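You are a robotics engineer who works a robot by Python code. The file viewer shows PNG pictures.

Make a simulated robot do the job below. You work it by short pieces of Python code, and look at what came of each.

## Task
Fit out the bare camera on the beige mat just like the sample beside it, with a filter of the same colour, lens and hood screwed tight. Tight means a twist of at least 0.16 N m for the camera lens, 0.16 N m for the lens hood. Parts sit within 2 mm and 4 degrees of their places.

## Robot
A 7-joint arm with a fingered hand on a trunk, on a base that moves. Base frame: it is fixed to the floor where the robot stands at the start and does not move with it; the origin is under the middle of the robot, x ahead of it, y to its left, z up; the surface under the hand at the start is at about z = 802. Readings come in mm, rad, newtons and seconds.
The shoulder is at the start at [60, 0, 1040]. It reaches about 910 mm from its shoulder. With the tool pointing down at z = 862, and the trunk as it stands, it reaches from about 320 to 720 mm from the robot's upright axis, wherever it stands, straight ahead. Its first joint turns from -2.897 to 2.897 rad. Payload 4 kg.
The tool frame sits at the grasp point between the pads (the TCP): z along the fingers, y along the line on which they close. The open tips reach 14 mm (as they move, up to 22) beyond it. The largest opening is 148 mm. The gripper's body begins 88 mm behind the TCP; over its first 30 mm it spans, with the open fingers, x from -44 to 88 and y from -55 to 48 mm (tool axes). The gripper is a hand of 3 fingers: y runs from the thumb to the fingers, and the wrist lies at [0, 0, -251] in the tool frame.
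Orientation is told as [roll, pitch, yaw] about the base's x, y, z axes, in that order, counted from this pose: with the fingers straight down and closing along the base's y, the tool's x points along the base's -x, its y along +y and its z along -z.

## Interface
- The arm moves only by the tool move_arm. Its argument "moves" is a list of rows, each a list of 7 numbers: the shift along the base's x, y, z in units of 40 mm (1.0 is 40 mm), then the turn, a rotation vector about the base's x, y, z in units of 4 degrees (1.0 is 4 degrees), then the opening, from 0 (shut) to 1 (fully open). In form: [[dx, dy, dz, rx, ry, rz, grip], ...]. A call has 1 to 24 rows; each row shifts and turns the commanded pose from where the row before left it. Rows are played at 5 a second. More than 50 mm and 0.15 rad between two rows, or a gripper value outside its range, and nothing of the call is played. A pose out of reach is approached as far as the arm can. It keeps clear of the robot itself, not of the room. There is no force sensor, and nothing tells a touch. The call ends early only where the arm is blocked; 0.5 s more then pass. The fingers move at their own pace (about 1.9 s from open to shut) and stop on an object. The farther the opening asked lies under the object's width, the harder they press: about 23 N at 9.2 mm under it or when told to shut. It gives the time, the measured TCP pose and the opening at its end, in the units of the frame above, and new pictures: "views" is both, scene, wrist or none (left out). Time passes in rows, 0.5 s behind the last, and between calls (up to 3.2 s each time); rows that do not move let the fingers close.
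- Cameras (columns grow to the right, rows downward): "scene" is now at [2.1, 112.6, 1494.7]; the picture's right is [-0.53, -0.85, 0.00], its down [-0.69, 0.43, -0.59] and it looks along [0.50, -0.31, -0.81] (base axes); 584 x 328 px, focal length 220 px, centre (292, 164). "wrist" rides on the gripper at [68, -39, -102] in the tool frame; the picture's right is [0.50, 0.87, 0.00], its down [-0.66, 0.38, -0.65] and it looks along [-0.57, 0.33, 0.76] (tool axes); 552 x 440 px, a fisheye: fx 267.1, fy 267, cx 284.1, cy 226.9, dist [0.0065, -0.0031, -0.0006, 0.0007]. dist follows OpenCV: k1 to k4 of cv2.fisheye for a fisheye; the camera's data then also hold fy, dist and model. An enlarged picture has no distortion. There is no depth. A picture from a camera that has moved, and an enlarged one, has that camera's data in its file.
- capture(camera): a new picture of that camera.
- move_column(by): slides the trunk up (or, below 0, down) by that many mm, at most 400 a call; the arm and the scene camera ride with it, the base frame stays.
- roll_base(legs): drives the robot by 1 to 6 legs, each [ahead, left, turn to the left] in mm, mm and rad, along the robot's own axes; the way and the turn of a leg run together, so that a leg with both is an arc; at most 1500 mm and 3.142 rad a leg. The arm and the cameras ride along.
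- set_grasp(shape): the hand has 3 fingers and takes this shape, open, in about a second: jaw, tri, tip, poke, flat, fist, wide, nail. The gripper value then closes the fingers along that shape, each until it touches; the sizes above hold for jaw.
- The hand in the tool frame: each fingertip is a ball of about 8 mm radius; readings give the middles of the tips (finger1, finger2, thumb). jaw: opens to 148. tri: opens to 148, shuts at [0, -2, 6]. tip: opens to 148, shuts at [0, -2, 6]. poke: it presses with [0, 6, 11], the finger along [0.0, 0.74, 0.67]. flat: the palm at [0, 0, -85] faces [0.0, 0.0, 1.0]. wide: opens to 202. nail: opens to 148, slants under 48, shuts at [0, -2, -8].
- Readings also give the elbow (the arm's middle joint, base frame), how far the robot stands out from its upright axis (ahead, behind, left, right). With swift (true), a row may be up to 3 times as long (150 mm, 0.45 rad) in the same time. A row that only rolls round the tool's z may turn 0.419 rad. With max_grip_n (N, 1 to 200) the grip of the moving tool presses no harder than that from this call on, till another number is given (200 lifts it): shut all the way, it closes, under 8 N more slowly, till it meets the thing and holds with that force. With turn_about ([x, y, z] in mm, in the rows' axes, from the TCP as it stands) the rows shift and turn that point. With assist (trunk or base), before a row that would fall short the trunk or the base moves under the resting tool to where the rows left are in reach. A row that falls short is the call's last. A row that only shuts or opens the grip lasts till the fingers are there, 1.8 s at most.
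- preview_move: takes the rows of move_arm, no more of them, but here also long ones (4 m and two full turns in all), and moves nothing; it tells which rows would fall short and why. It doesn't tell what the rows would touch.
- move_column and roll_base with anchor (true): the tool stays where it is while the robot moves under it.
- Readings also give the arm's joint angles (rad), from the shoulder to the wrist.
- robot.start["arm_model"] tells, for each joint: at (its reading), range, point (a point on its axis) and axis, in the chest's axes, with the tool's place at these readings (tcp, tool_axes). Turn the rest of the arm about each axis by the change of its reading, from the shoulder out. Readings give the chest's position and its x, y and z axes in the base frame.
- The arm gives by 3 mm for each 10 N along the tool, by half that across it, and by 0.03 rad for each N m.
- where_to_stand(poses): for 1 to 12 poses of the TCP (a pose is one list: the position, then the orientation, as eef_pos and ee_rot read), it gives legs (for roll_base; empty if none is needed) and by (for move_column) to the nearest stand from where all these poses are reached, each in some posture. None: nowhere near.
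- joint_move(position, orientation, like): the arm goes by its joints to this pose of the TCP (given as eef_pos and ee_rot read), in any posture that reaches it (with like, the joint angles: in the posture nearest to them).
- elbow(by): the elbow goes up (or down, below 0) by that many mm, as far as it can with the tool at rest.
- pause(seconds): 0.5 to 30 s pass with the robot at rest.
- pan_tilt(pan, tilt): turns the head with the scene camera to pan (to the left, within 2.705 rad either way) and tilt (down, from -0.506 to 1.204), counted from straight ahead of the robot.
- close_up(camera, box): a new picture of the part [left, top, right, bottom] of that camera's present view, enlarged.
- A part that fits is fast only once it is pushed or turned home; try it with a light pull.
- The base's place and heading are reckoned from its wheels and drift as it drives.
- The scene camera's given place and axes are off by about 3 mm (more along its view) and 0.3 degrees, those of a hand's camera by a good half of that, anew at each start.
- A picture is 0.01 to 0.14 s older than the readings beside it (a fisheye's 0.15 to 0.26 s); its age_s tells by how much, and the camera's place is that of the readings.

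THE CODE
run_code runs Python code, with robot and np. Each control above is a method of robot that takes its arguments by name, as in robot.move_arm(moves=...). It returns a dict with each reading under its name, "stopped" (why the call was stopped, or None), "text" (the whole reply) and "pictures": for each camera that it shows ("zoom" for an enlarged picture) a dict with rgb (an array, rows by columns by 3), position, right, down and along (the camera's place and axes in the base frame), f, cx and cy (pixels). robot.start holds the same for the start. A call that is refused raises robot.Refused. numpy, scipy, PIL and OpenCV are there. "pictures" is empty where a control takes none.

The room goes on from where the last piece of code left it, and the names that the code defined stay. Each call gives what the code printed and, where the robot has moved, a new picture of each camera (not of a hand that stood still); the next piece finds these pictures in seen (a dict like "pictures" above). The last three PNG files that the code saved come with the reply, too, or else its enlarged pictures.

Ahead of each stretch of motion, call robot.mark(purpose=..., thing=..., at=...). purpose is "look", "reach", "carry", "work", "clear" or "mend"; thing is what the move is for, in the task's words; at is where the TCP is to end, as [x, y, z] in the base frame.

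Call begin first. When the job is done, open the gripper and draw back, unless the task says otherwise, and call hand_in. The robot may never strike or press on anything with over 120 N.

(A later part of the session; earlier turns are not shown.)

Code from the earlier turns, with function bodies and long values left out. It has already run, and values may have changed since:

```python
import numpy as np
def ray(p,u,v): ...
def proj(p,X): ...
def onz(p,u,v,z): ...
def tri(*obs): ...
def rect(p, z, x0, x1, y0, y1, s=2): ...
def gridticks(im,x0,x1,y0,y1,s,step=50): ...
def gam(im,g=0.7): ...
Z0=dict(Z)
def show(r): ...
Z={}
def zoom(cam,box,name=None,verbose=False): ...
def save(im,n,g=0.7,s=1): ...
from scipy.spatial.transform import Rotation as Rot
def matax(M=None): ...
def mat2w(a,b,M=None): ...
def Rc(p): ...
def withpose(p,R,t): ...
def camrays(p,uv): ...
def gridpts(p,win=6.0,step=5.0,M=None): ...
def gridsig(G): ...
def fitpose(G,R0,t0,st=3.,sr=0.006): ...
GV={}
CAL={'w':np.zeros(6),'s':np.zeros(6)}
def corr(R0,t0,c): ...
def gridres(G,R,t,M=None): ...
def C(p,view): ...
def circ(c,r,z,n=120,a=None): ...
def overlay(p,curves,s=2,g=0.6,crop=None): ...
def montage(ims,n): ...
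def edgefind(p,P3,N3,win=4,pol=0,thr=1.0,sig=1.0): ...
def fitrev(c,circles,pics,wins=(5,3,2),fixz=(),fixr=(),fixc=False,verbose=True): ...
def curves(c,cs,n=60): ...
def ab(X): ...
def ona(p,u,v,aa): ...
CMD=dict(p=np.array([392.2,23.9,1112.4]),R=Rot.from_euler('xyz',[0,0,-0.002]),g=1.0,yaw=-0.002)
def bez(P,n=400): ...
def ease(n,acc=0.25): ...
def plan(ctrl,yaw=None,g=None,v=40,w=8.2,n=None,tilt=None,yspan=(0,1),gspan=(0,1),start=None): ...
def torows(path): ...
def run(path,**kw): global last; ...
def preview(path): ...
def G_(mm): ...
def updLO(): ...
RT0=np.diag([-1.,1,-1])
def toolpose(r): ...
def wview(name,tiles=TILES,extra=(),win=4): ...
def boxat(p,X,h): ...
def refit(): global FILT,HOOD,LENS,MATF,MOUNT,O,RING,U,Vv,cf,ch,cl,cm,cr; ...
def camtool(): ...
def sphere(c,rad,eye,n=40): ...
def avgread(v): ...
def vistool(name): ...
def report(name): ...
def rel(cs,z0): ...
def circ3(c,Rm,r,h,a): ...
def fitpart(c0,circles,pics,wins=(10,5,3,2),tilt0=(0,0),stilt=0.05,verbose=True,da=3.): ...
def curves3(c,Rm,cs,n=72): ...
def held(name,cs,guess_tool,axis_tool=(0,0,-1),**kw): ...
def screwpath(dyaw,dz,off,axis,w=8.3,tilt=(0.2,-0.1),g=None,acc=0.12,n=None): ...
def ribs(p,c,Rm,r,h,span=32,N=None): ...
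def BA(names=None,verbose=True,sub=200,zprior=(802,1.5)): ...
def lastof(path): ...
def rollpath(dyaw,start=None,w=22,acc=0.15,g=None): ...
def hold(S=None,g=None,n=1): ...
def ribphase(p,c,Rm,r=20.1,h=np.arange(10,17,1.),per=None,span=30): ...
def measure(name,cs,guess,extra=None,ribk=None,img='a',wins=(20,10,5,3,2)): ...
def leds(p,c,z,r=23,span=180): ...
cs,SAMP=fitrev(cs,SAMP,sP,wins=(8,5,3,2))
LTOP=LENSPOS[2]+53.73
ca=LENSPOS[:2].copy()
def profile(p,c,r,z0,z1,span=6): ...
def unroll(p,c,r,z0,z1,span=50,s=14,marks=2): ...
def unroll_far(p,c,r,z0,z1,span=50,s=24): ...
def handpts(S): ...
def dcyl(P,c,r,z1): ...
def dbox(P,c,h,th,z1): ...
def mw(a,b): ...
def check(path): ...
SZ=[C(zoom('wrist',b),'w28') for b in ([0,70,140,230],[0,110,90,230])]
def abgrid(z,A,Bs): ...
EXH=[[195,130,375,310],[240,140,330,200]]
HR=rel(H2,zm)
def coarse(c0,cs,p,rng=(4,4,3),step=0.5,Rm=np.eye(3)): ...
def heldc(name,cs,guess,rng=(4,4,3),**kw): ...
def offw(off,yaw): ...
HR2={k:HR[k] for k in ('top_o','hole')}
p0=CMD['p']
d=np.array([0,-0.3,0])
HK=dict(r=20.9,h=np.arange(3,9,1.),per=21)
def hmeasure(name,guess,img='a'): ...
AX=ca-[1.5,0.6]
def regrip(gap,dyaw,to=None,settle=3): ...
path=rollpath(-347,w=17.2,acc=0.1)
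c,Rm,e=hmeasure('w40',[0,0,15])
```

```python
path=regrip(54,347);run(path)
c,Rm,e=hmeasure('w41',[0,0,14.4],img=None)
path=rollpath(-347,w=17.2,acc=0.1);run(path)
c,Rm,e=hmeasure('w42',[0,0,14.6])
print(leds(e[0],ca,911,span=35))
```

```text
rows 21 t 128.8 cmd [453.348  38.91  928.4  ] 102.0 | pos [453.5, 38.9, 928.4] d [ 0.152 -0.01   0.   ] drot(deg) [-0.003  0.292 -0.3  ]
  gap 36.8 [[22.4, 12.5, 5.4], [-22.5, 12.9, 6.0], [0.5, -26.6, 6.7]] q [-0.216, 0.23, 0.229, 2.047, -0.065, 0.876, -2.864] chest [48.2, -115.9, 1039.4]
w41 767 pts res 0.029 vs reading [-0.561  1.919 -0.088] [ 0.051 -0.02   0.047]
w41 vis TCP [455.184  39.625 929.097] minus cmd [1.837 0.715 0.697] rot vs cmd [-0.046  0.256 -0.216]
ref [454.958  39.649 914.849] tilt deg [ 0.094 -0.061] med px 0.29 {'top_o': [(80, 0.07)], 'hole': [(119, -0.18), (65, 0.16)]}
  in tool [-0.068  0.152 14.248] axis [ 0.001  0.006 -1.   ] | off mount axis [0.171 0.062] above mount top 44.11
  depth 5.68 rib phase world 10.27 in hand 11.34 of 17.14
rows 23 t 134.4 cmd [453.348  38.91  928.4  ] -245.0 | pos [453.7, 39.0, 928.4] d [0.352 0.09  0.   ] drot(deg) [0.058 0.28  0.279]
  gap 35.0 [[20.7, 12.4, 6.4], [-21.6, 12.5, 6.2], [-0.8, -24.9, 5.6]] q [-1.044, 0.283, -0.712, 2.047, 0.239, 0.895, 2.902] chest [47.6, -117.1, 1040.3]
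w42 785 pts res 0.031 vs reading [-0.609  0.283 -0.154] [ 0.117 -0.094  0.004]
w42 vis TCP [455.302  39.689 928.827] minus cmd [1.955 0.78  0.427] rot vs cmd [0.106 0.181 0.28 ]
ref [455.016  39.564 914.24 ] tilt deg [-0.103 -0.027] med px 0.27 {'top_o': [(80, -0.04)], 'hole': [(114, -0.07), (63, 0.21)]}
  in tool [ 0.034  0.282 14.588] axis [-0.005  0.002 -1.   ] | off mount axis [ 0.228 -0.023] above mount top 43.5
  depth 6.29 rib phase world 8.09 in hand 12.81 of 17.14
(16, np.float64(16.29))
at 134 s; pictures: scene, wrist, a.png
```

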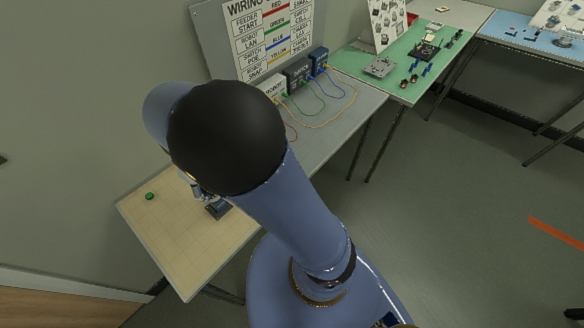

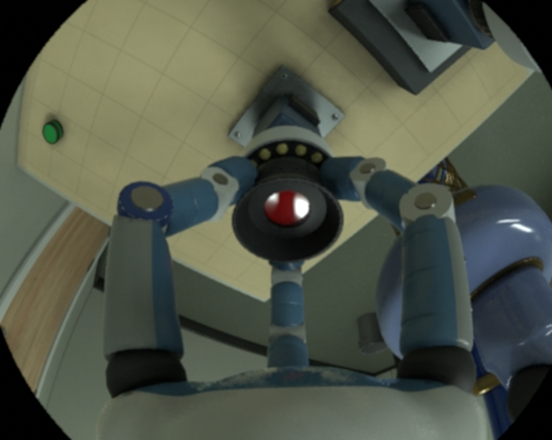

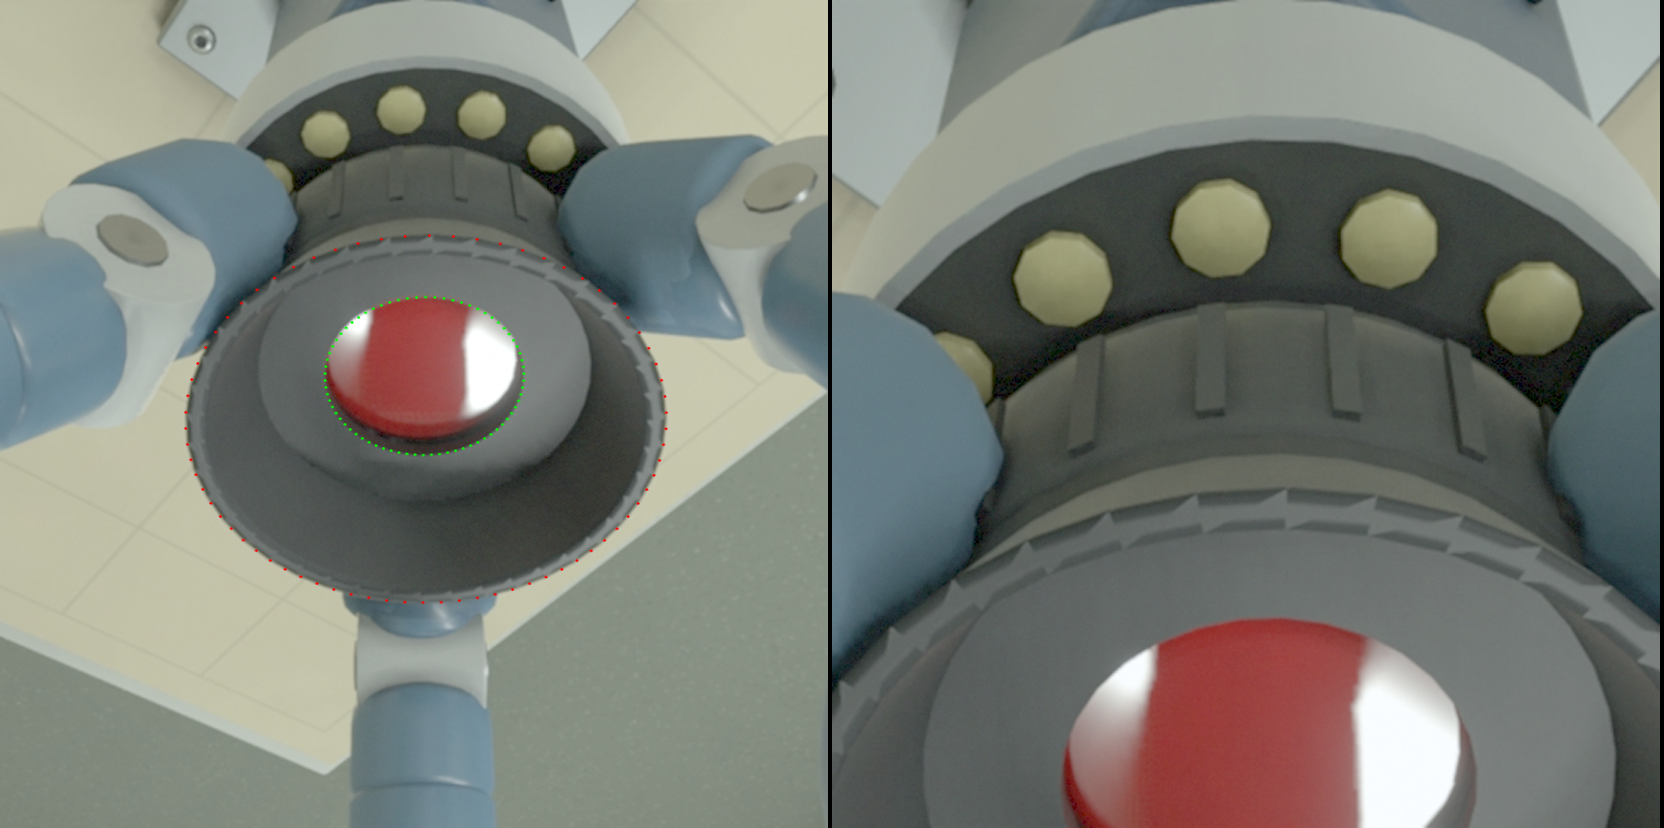

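```python
path=regrip(54,330);run(path)
c,Rm,e=hmeasure('w43',[0,0,14.8],img=None)
path=rollpath(-110,w=11,acc=0.15);run(path)
c,Rm,e=hmeasure('w44',[0,0,15])
```

```text
rows 20 t 140.7 cmd [453.348  38.91  928.4  ] 85.0 | pos [455.1, 39.2, 929.4] d [1.752 0.29  1.   ] drot(deg) [-0.181 -0.099  0.084]
  gap 36.8 [[23.1, 13.1, 6.2], [-22.9, 13.5, 5.2], [1.2, -25.8, 5.3]] q [-0.284, 0.222, 0.154, 2.049, -0.047, 0.873, -2.588] chest [47.5, -117.2, 1040.4]
w43 802 pts res 0.027 vs reading [-0.008 -0.137  0.904] [ 0.008 -0.037  0.094]
w43 vis TCP [455.655  38.816 930.13 ] minus cmd [ 2.308 -0.094  1.73 ] rot vs cmd [-0.145 -0.164  0.066]
ref [454.937  39.632 914.131] tilt deg [-0.025  0.009] med px 0.18 {'top_o': [(80, 0.06)], 'hole': [(119, -0.16), (66, 0.14)]}
  in tool [-0.787  0.835 15.995] axis [ 0.002 -0.003 -1.   ] | off mount axis [0.149 0.044] above mount top 43.39
  depth 6.4 rib phase world 6.54 in hand 7.19 of 17.14
rows 12 t 143.5 cmd [453.348  38.91  928.4  ] -25.0 | pos [453.0, 41.5, 930.4] d [-0.348  2.59   2.   ] drot(deg) [-0.095  0.484  1.166]
  gap 34.6 [[19.9, 10.0, 4.3], [-14.0, 21.1, 3.8], [-0.3, -26.1, 6.2]] q [-0.485, 0.22, -0.066, 2.047, 0.023, 0.881, -0.745] chest [47.2, -116.6, 1040.4]
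w44 848 pts res 0.028 vs reading [-0.197 -0.669 -0.991] [ 0.141 -0.204  1.048]
w44 vis TCP [452.694  41.379 930.468] minus cmd [-0.654  2.469  2.068] rot vs cmd [0.078 0.258 2.082]
ref [454.853  39.566 914.009] tilt deg [ 0.147 -0.084] med px 0.19 {'top_o': [(80, -0.01)], 'hole': [(117, 0.16), (64, 0.04)]}
  in tool [-2.771 -0.82  16.447] axis [ 0.005 -0.004 -1.   ] | off mount axis [ 0.066 -0.021] above mount top 43.27
  depth 6.52 rib phase world 0.87 in hand 6.65 of 17.14
at 144 s; pictures: scene, wrist, a.png
```

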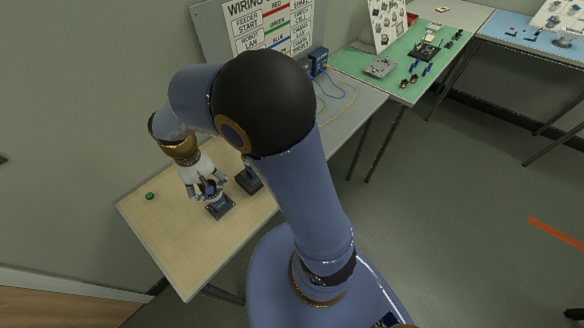

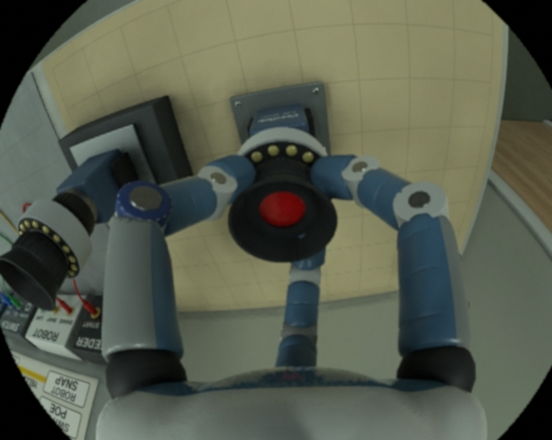

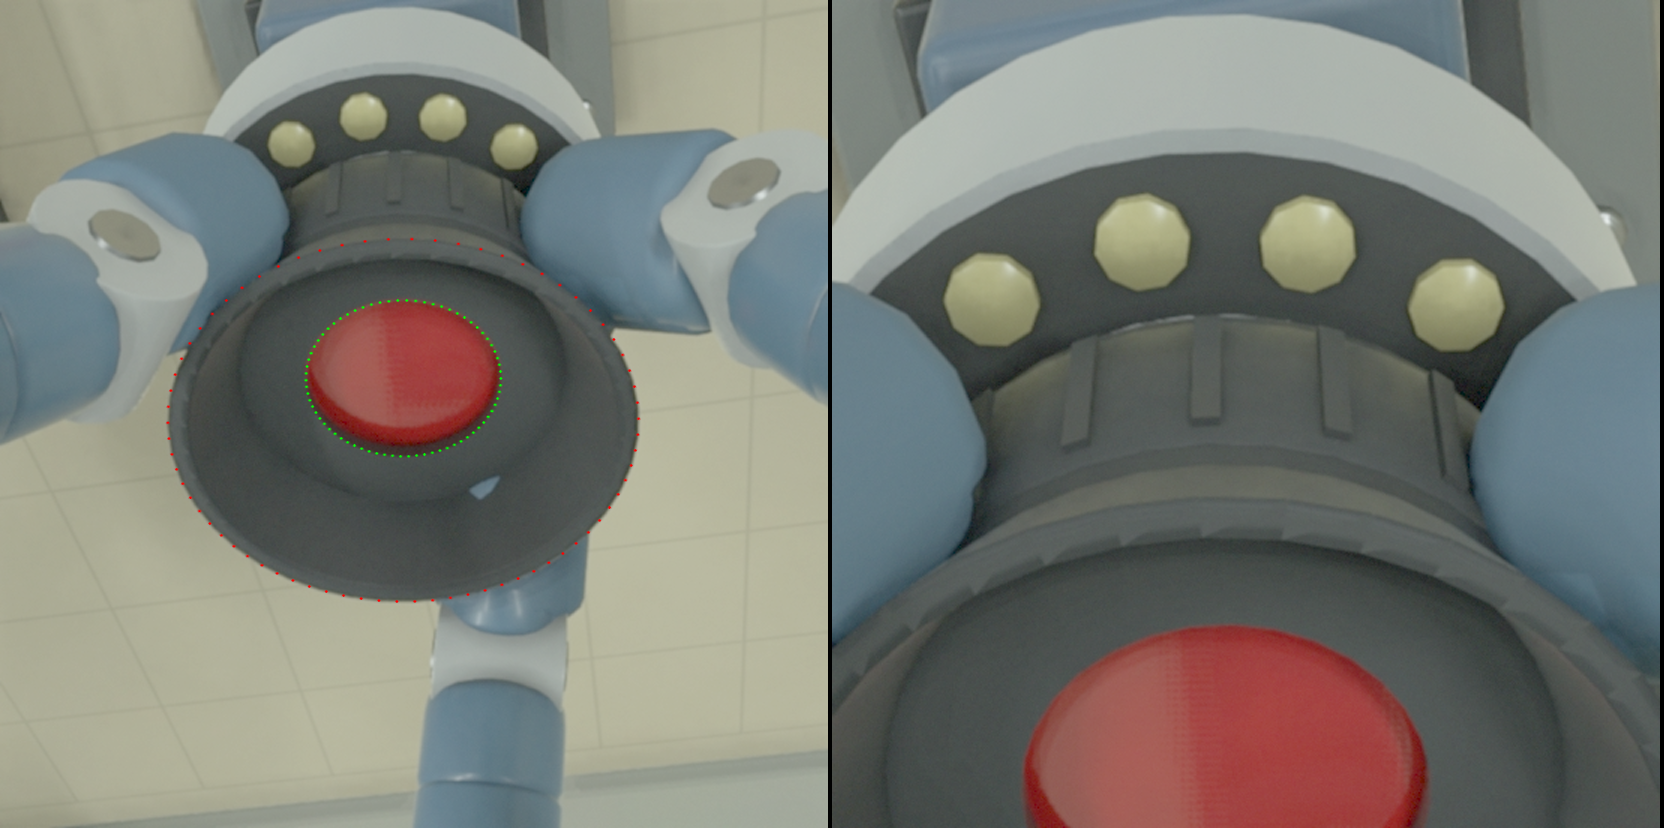

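```python
last=robot.pause(seconds=0.5);print(np.degrees(last['ee_rot']),last['fingertips'])
c,Rm,e=hmeasure('w45',[-2.7,-0.8,16.4])
```

```text
[ -0.172   0.401 -23.835] [[19.9, 10.0, 4.3], [-14.0, 21.1, 3.8], [-0.3, -26.1, 6.2]]
w45 847 pts res 0.027 vs reading [ 0.008  0.741 -0.799] [ 0.025 -0.065  0.113]
w45 vis TCP [452.719  41.297 930.458] minus cmd [-0.628  2.388  2.058] rot vs cmd [-0.02   0.399  1.162]
ref [454.854  39.573 914.014] tilt deg [ 0.153 -0.071] med px 0.19 {'top_o': [(79, -0.05)], 'hole': [(117, 0.14), (62, 0.03)]}
  in tool [-2.752 -0.662 16.429] axis [ 0.006 -0.006 -1.   ] | off mount axis [ 0.067 -0.014] above mount top 43.27
  depth 6.52 rib phase world 0.83 in hand 7.53 of 17.14
at 144 s; pictures: scene, wrist, a.png
```

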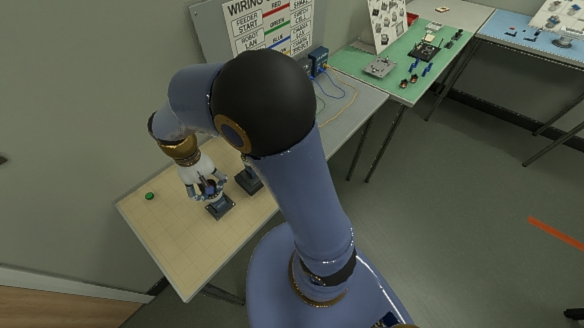

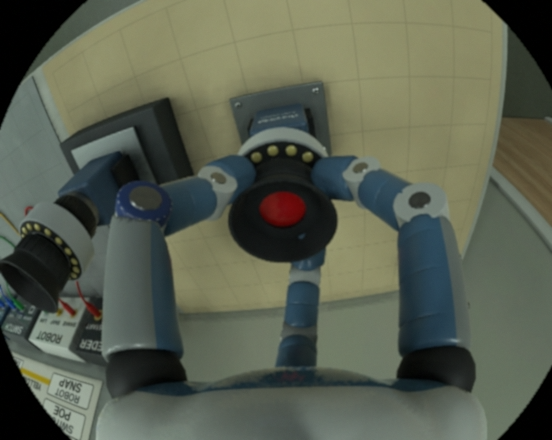

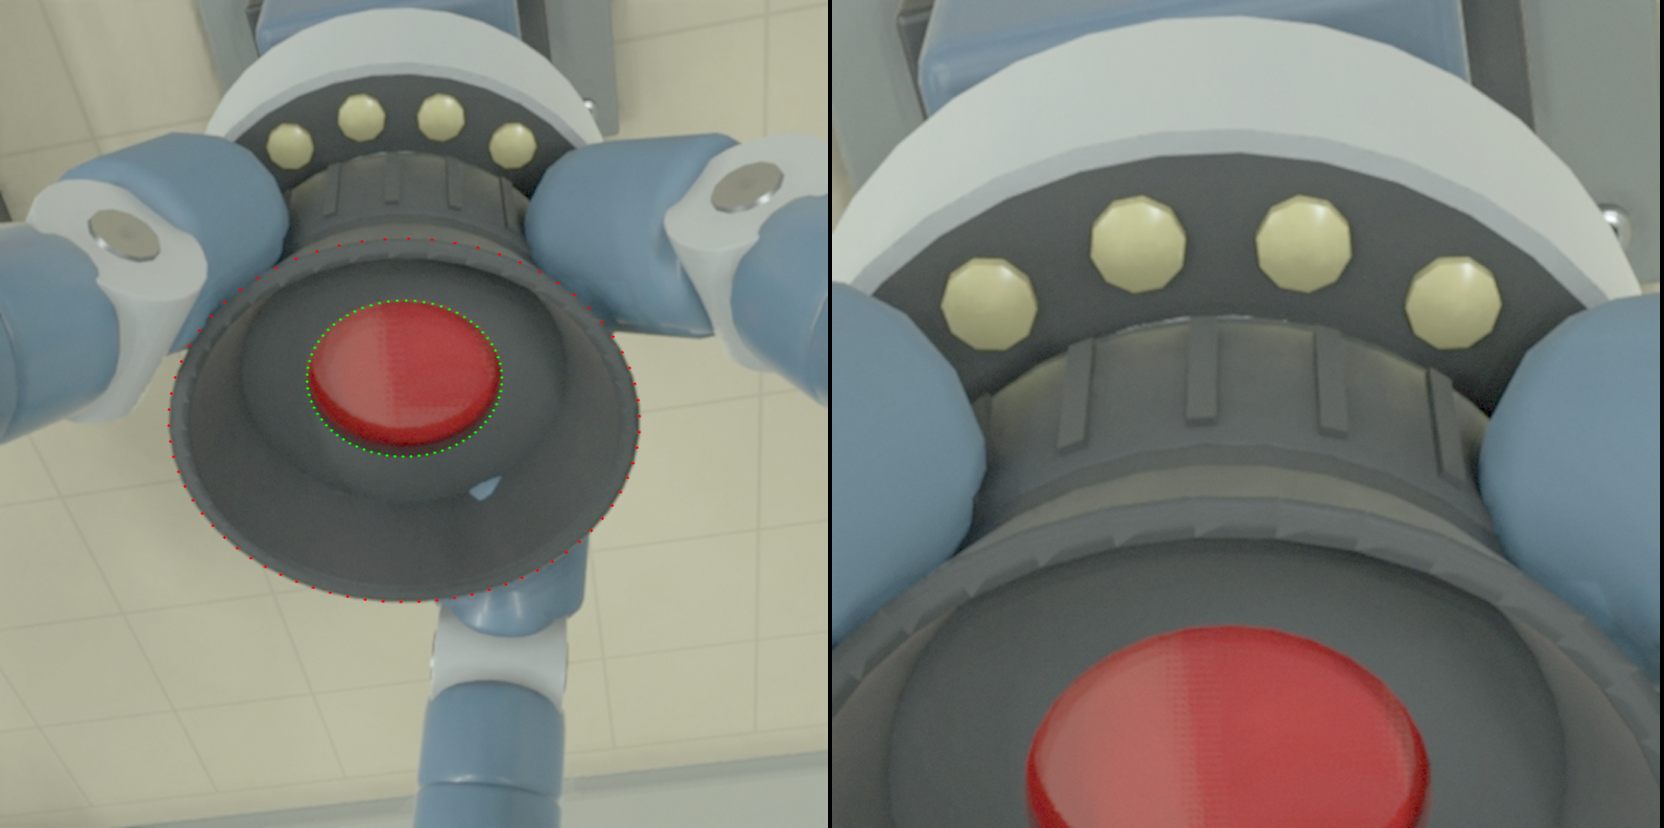

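```python
qh=np.array(last['joint angles'])
robot.mark(purpose='clear',thing='lens hood',at=[454.9,39.6,930])
run(hold(g=G_(70)))
print('joint spring-back',np.array(last['joint angles'])-qh)
c,Rm,e=hmeasure('w46',[0,0,15.5])
print(leds(e[0],ca,911,span=50))
RR2=dict(pcb_o=[27.58,17.15,(0,75)])
cR,RmR=fitpart(np.r_[ca,892.9],RR2,[e[0]],wins=(6,3,2),stilt=0.003);print('ring',cR[:2]-ca,cR[2])
```

```text
rows 1 t 145.4 cmd [453.348  38.91  928.4  ] -25.0 | pos [454.5, 41.0, 930.6] d [1.152 2.09  2.2  ] drot(deg) [0.045 0.232 0.191]
  gap 70.0 [[36.8, 21.5, 5.7], [-35.8, 21.4, 6.6], [-0.2, -42.2, 6.0]] q [-0.483, 0.22, -0.07, 2.046, 0.023, 0.88, -0.735] chest [47.4, -117.1, 1040.4]
joint spring-back [ 0.002  0.    -0.005 -0.001  0.    -0.001  0.012]
w46 888 pts res 0.025 vs reading [-1.178 -0.548 -0.919] [ 0.058 -0.047  0.019]
w46 vis TCP [454.884  39.383 930.991] minus cmd [1.536 0.474 2.591] rot vs cmd [0.011 0.215 0.285]
ref [454.758  39.601 914.086] tilt deg [ 0.073 -0.008] med px 0.19 {'top_o': [(80, -0.07)], 'hole': [(117, 0.13), (69, 0.13)]}
  in tool [ 0.146  0.169 16.906] axis [ 0.003 -0.003 -1.   ] | off mount axis [-0.029  0.014] above mount top 43.35
  depth 6.45 rib phase world 1.15 in hand 8.72 of 17.14
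(17, np.float64(6.79))
ref [454.393  39.254 892.95 ] tilt deg [ 0.003 -0.   ] med px 0.09 {'pcb_o': [(50, 0.05)]}
ring [-0.455 -0.255] 892.9498712103174
at 145 s; pictures: scene, wrist, a.png
```

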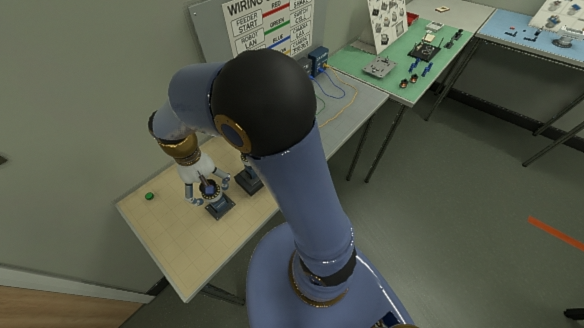

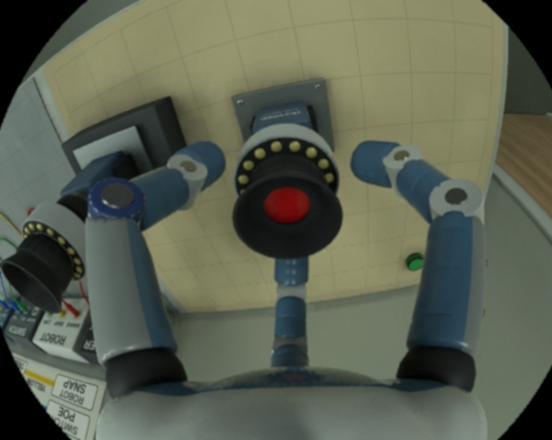

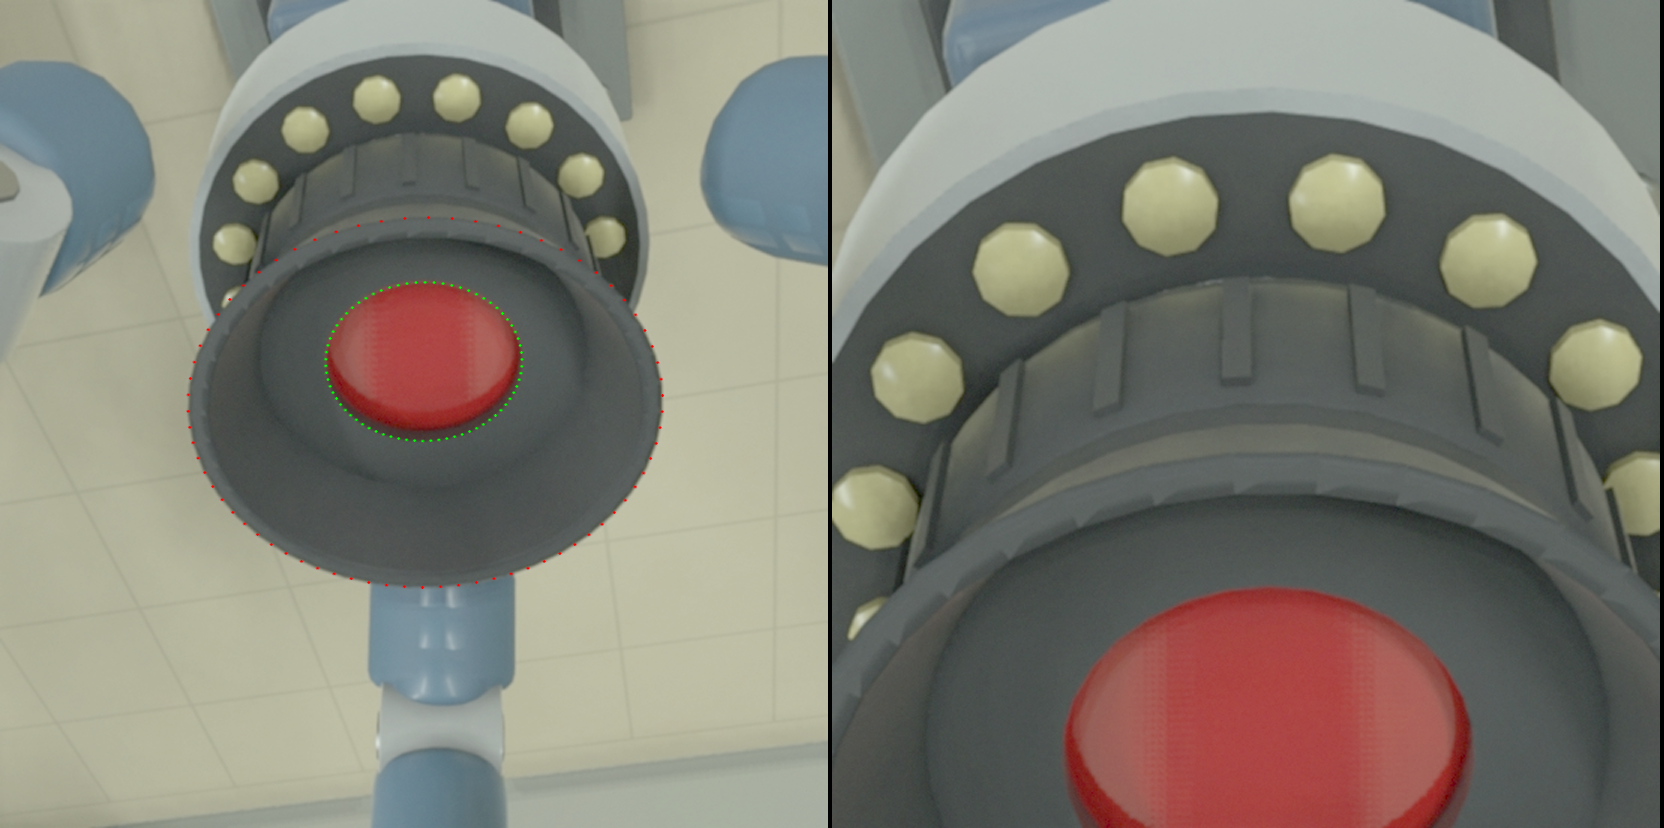

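```python
p0=CMD['p']
path=plan([p0+[0,0,60],p0+[0,0,130]],g=1.0,v=32)
robot.mark(purpose='clear',thing='lens hood',at=[454.9,39.6,1060])
run(path);last=robot.pause(seconds=0.5)
full=robot.capture(camera='wrist')['pictures']['wrist']
ex=wview('w47',extra=[boxat(full,np.r_[ca,905],50),boxat(full,np.r_[cs,940],58)]);report('w47')
sc=robot.capture(camera='scene')['pictures']['scene']
sz=zoom('scene',[190,135,290,225]);save(sz,'b',0.65,2.2)
e=[C(p,'w47') for p in GV['w47']['extra']]
S2=dict(top_o=[24.89,940.8,'far'],hole=[11.1,929.9,'all'],ringtop=[27.58,910.1,(0,60)])
szc=withpose(sz,*fitpose(gridpts(withpose(sz,*corr(Rc(sz),np.array(sz['position']),CAL['s'])),win=4),*corr(Rc(sz),np.array(sz['position']),CAL['s']),st=1,sr=0.002)[:2])
c1,M1=fitrev(ca,S2,[e[0]],wins=(4,2),fixr=list(S2));c2,M2=fitrev(cs,{k:[v[0],v[1]+36.1,v[2]] for k,v in S2.items()},[e[1],C(Z0['w_sample2'],'w0'),C(Z['s_sample'],'s1')],wins=(4,2),fixr=list(S2))
print('hood top over ring top: mine',M1['top_o'][1]-M1['ringtop'][1],'sample',M2['top_o'][1]-M2['ringtop'][1])
montage([overlay(e[0],[],s=1.4),overlay(e[1],[],s=1.4)],'a')
```

```text
rows 6 t 147.7 cmd [ 453.348   38.91  1058.4  ] -25.0 | pos [454.2, 38.0, 1059.3] d [ 0.852 -0.91   0.9  ] drot(deg) [0.044 0.232 0.248]
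  gap 147.0 [[71.3, 40.2, 4.9], [-71.2, 40.4, 5.5], [0.4, -82.0, 5.7]] q [-0.476, 0.072, -0.059, 1.805, 0.007, 1.267, -0.723] chest [47.5, -117.1, 1040.4]
w47 1393 pts res 0.03 vs reading [-0.533 -0.049 -0.449] [-0.009 -0.07   0.115]
w47 vis TCP [ 453.926   38.513 1059.36 ] minus cmd [ 0.578 -0.397  0.96 ] rot vs cmd [0.006 0.213 0.316]
centre [455.283  39.589] {'top_o': [24.89, 939.71], 'hole': [11.1, 928.02], 'ringtop': [27.58, 905.15]} med px 0.24 n 155
centre [ 489.022 -111.646] {'top_o': [24.89, 976.85], 'hole': [11.1, 965.89], 'ringtop': [27.58, 946.17]} med px 0.15 n 348
hood top over ring top: mine 34.56000000000006 sample 30.680000000000064
at 148 s; pictures: scene, wrist, b.png, a.png
```

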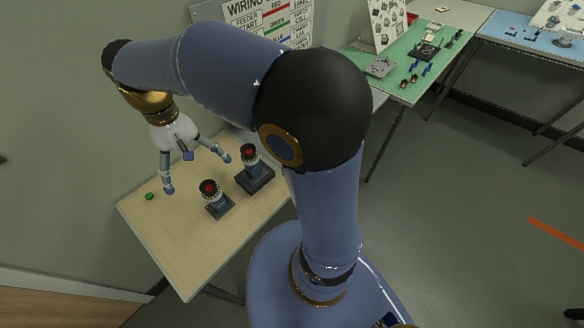

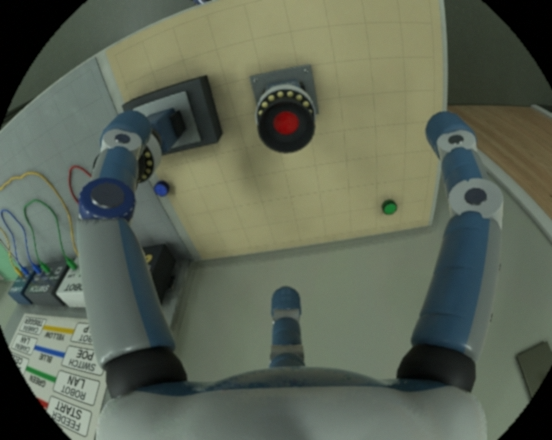

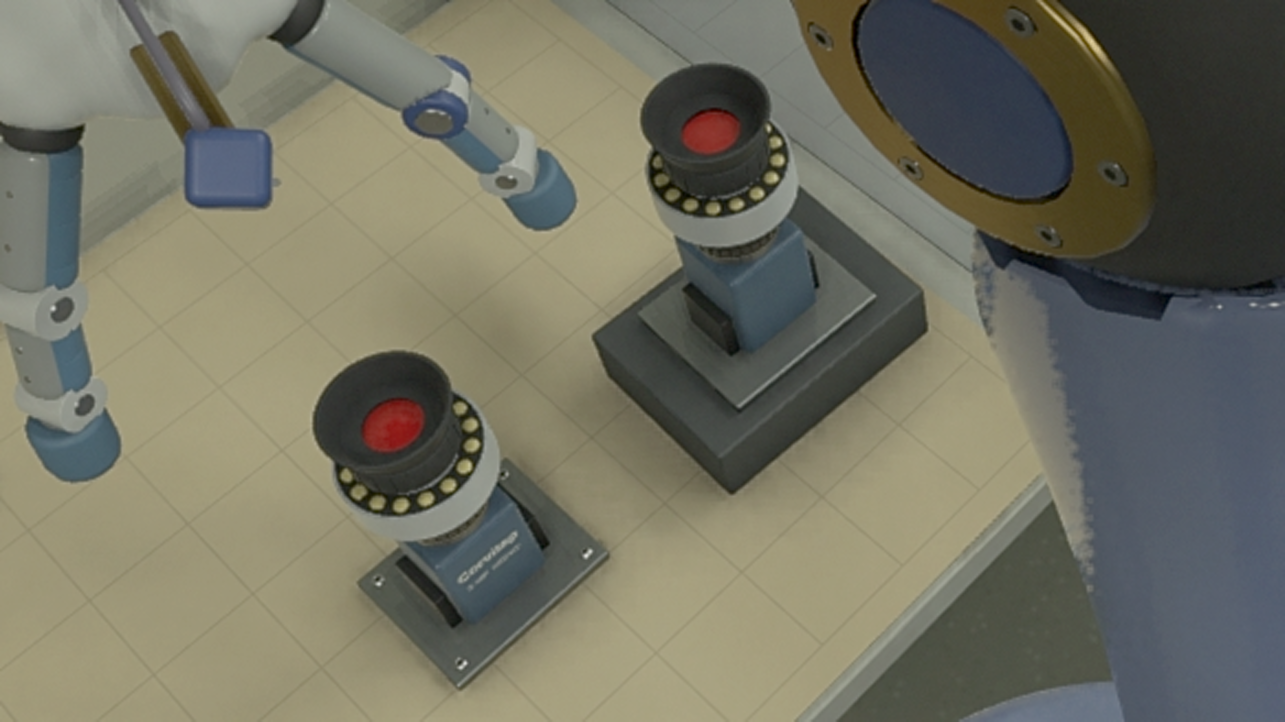

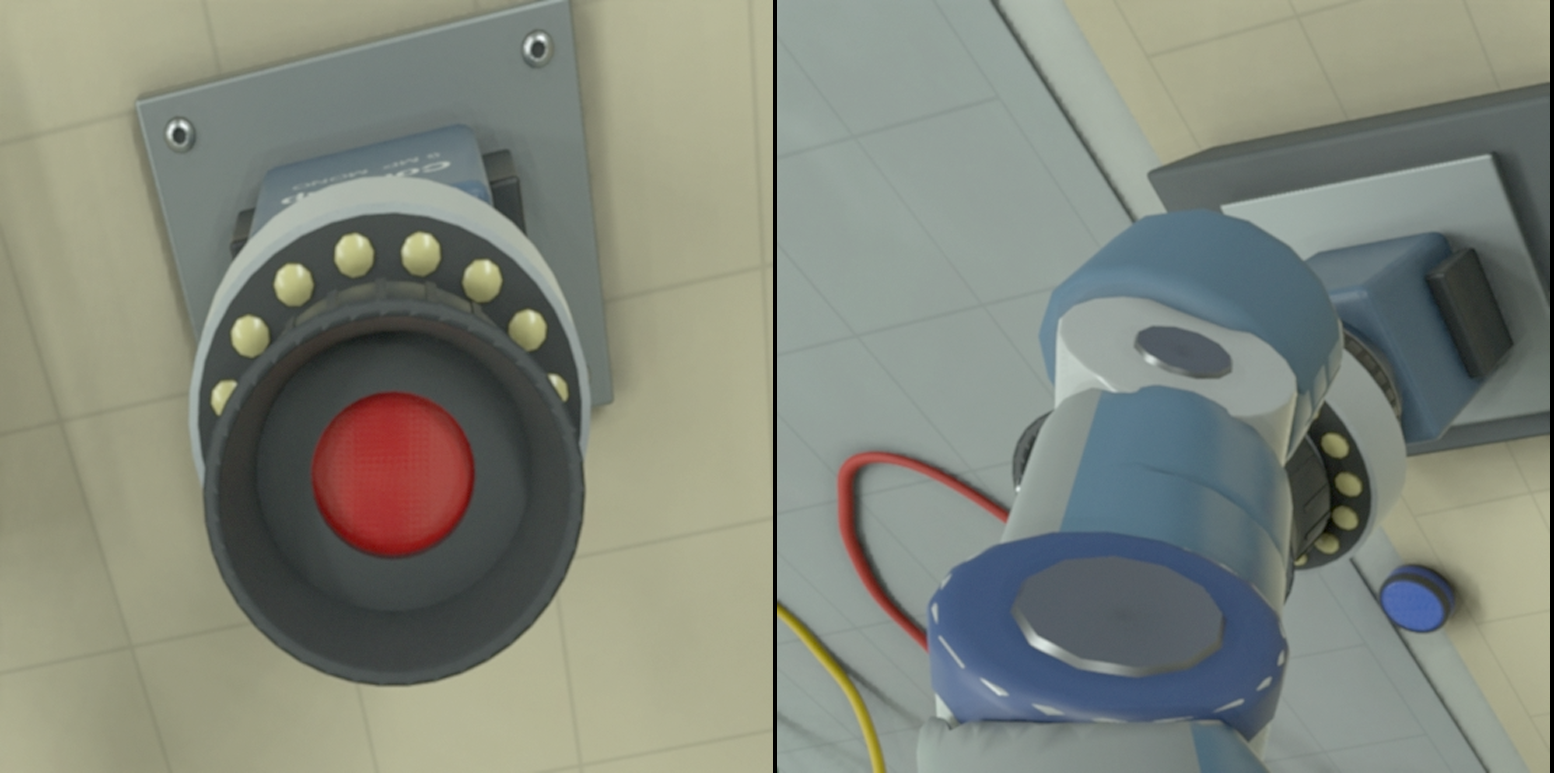

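```python
def sview(box):
    p=zoom('scene',box);return withpose(p,Rc(szc),szc['position'])
sm=sview([193,172,240,222]);ss=sview([228,136,275,192])
for nm,c0,dz,pics in (('mine',ca,0,[e[0],sm]),('sample',cs,36.1,[ss,C(Z0['w_sample2'],'w0'),SZ[0]])):
    print(nm)
    _,h=fitrev(c0,dict(top_o=[24.89,940.8+dz,'far'],hole=[11.1,929.9+dz,'all']),pics,wins=(4,2),fixr=['top_o','hole'])
    _,g=fitrev(c0,dict(ringtop=[27.58,910.1+dz,(0,65)]),pics,wins=(4,2),fixr=['ringtop'])
    print('  hood top over ring top',round(h['top_o'][1]-g['ringtop'][1],2))
montage([overlay(sm,[],s=2,crop=None)[:,250:950],overlay(ss,[],s=2)[:,250:950]],'a')
```

```text
mine
centre [454.959  39.578] {'top_o': [24.89, 940.44], 'hole': [11.1, 929.17]} med px 0.23 n 245
centre [454.322  39.218] {'ringtop': [27.58, 910.36]} med px 0.09 n 68
  hood top over ring top 30.08
sample
centre [ 489.164 -111.769] {'top_o': [24.89, 976.73], 'hole': [11.1, 965.71]} med px 0.14 n 298
centre [ 489.265 -111.773] {'ringtop': [27.58, 945.9]} med px 0.1 n 100
  hood top over ring top 30.83
at 148 s; pictures: a.png
```

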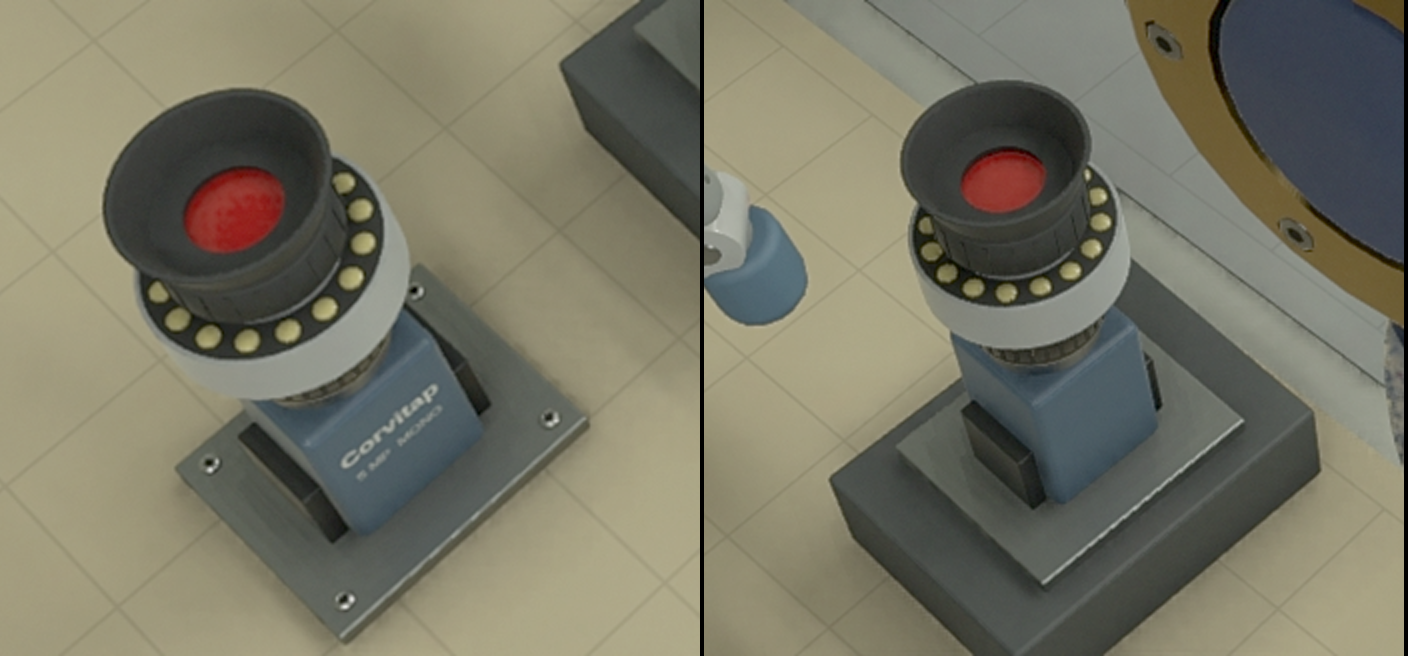

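Request:
hand_in()

```text
Handed in.
```

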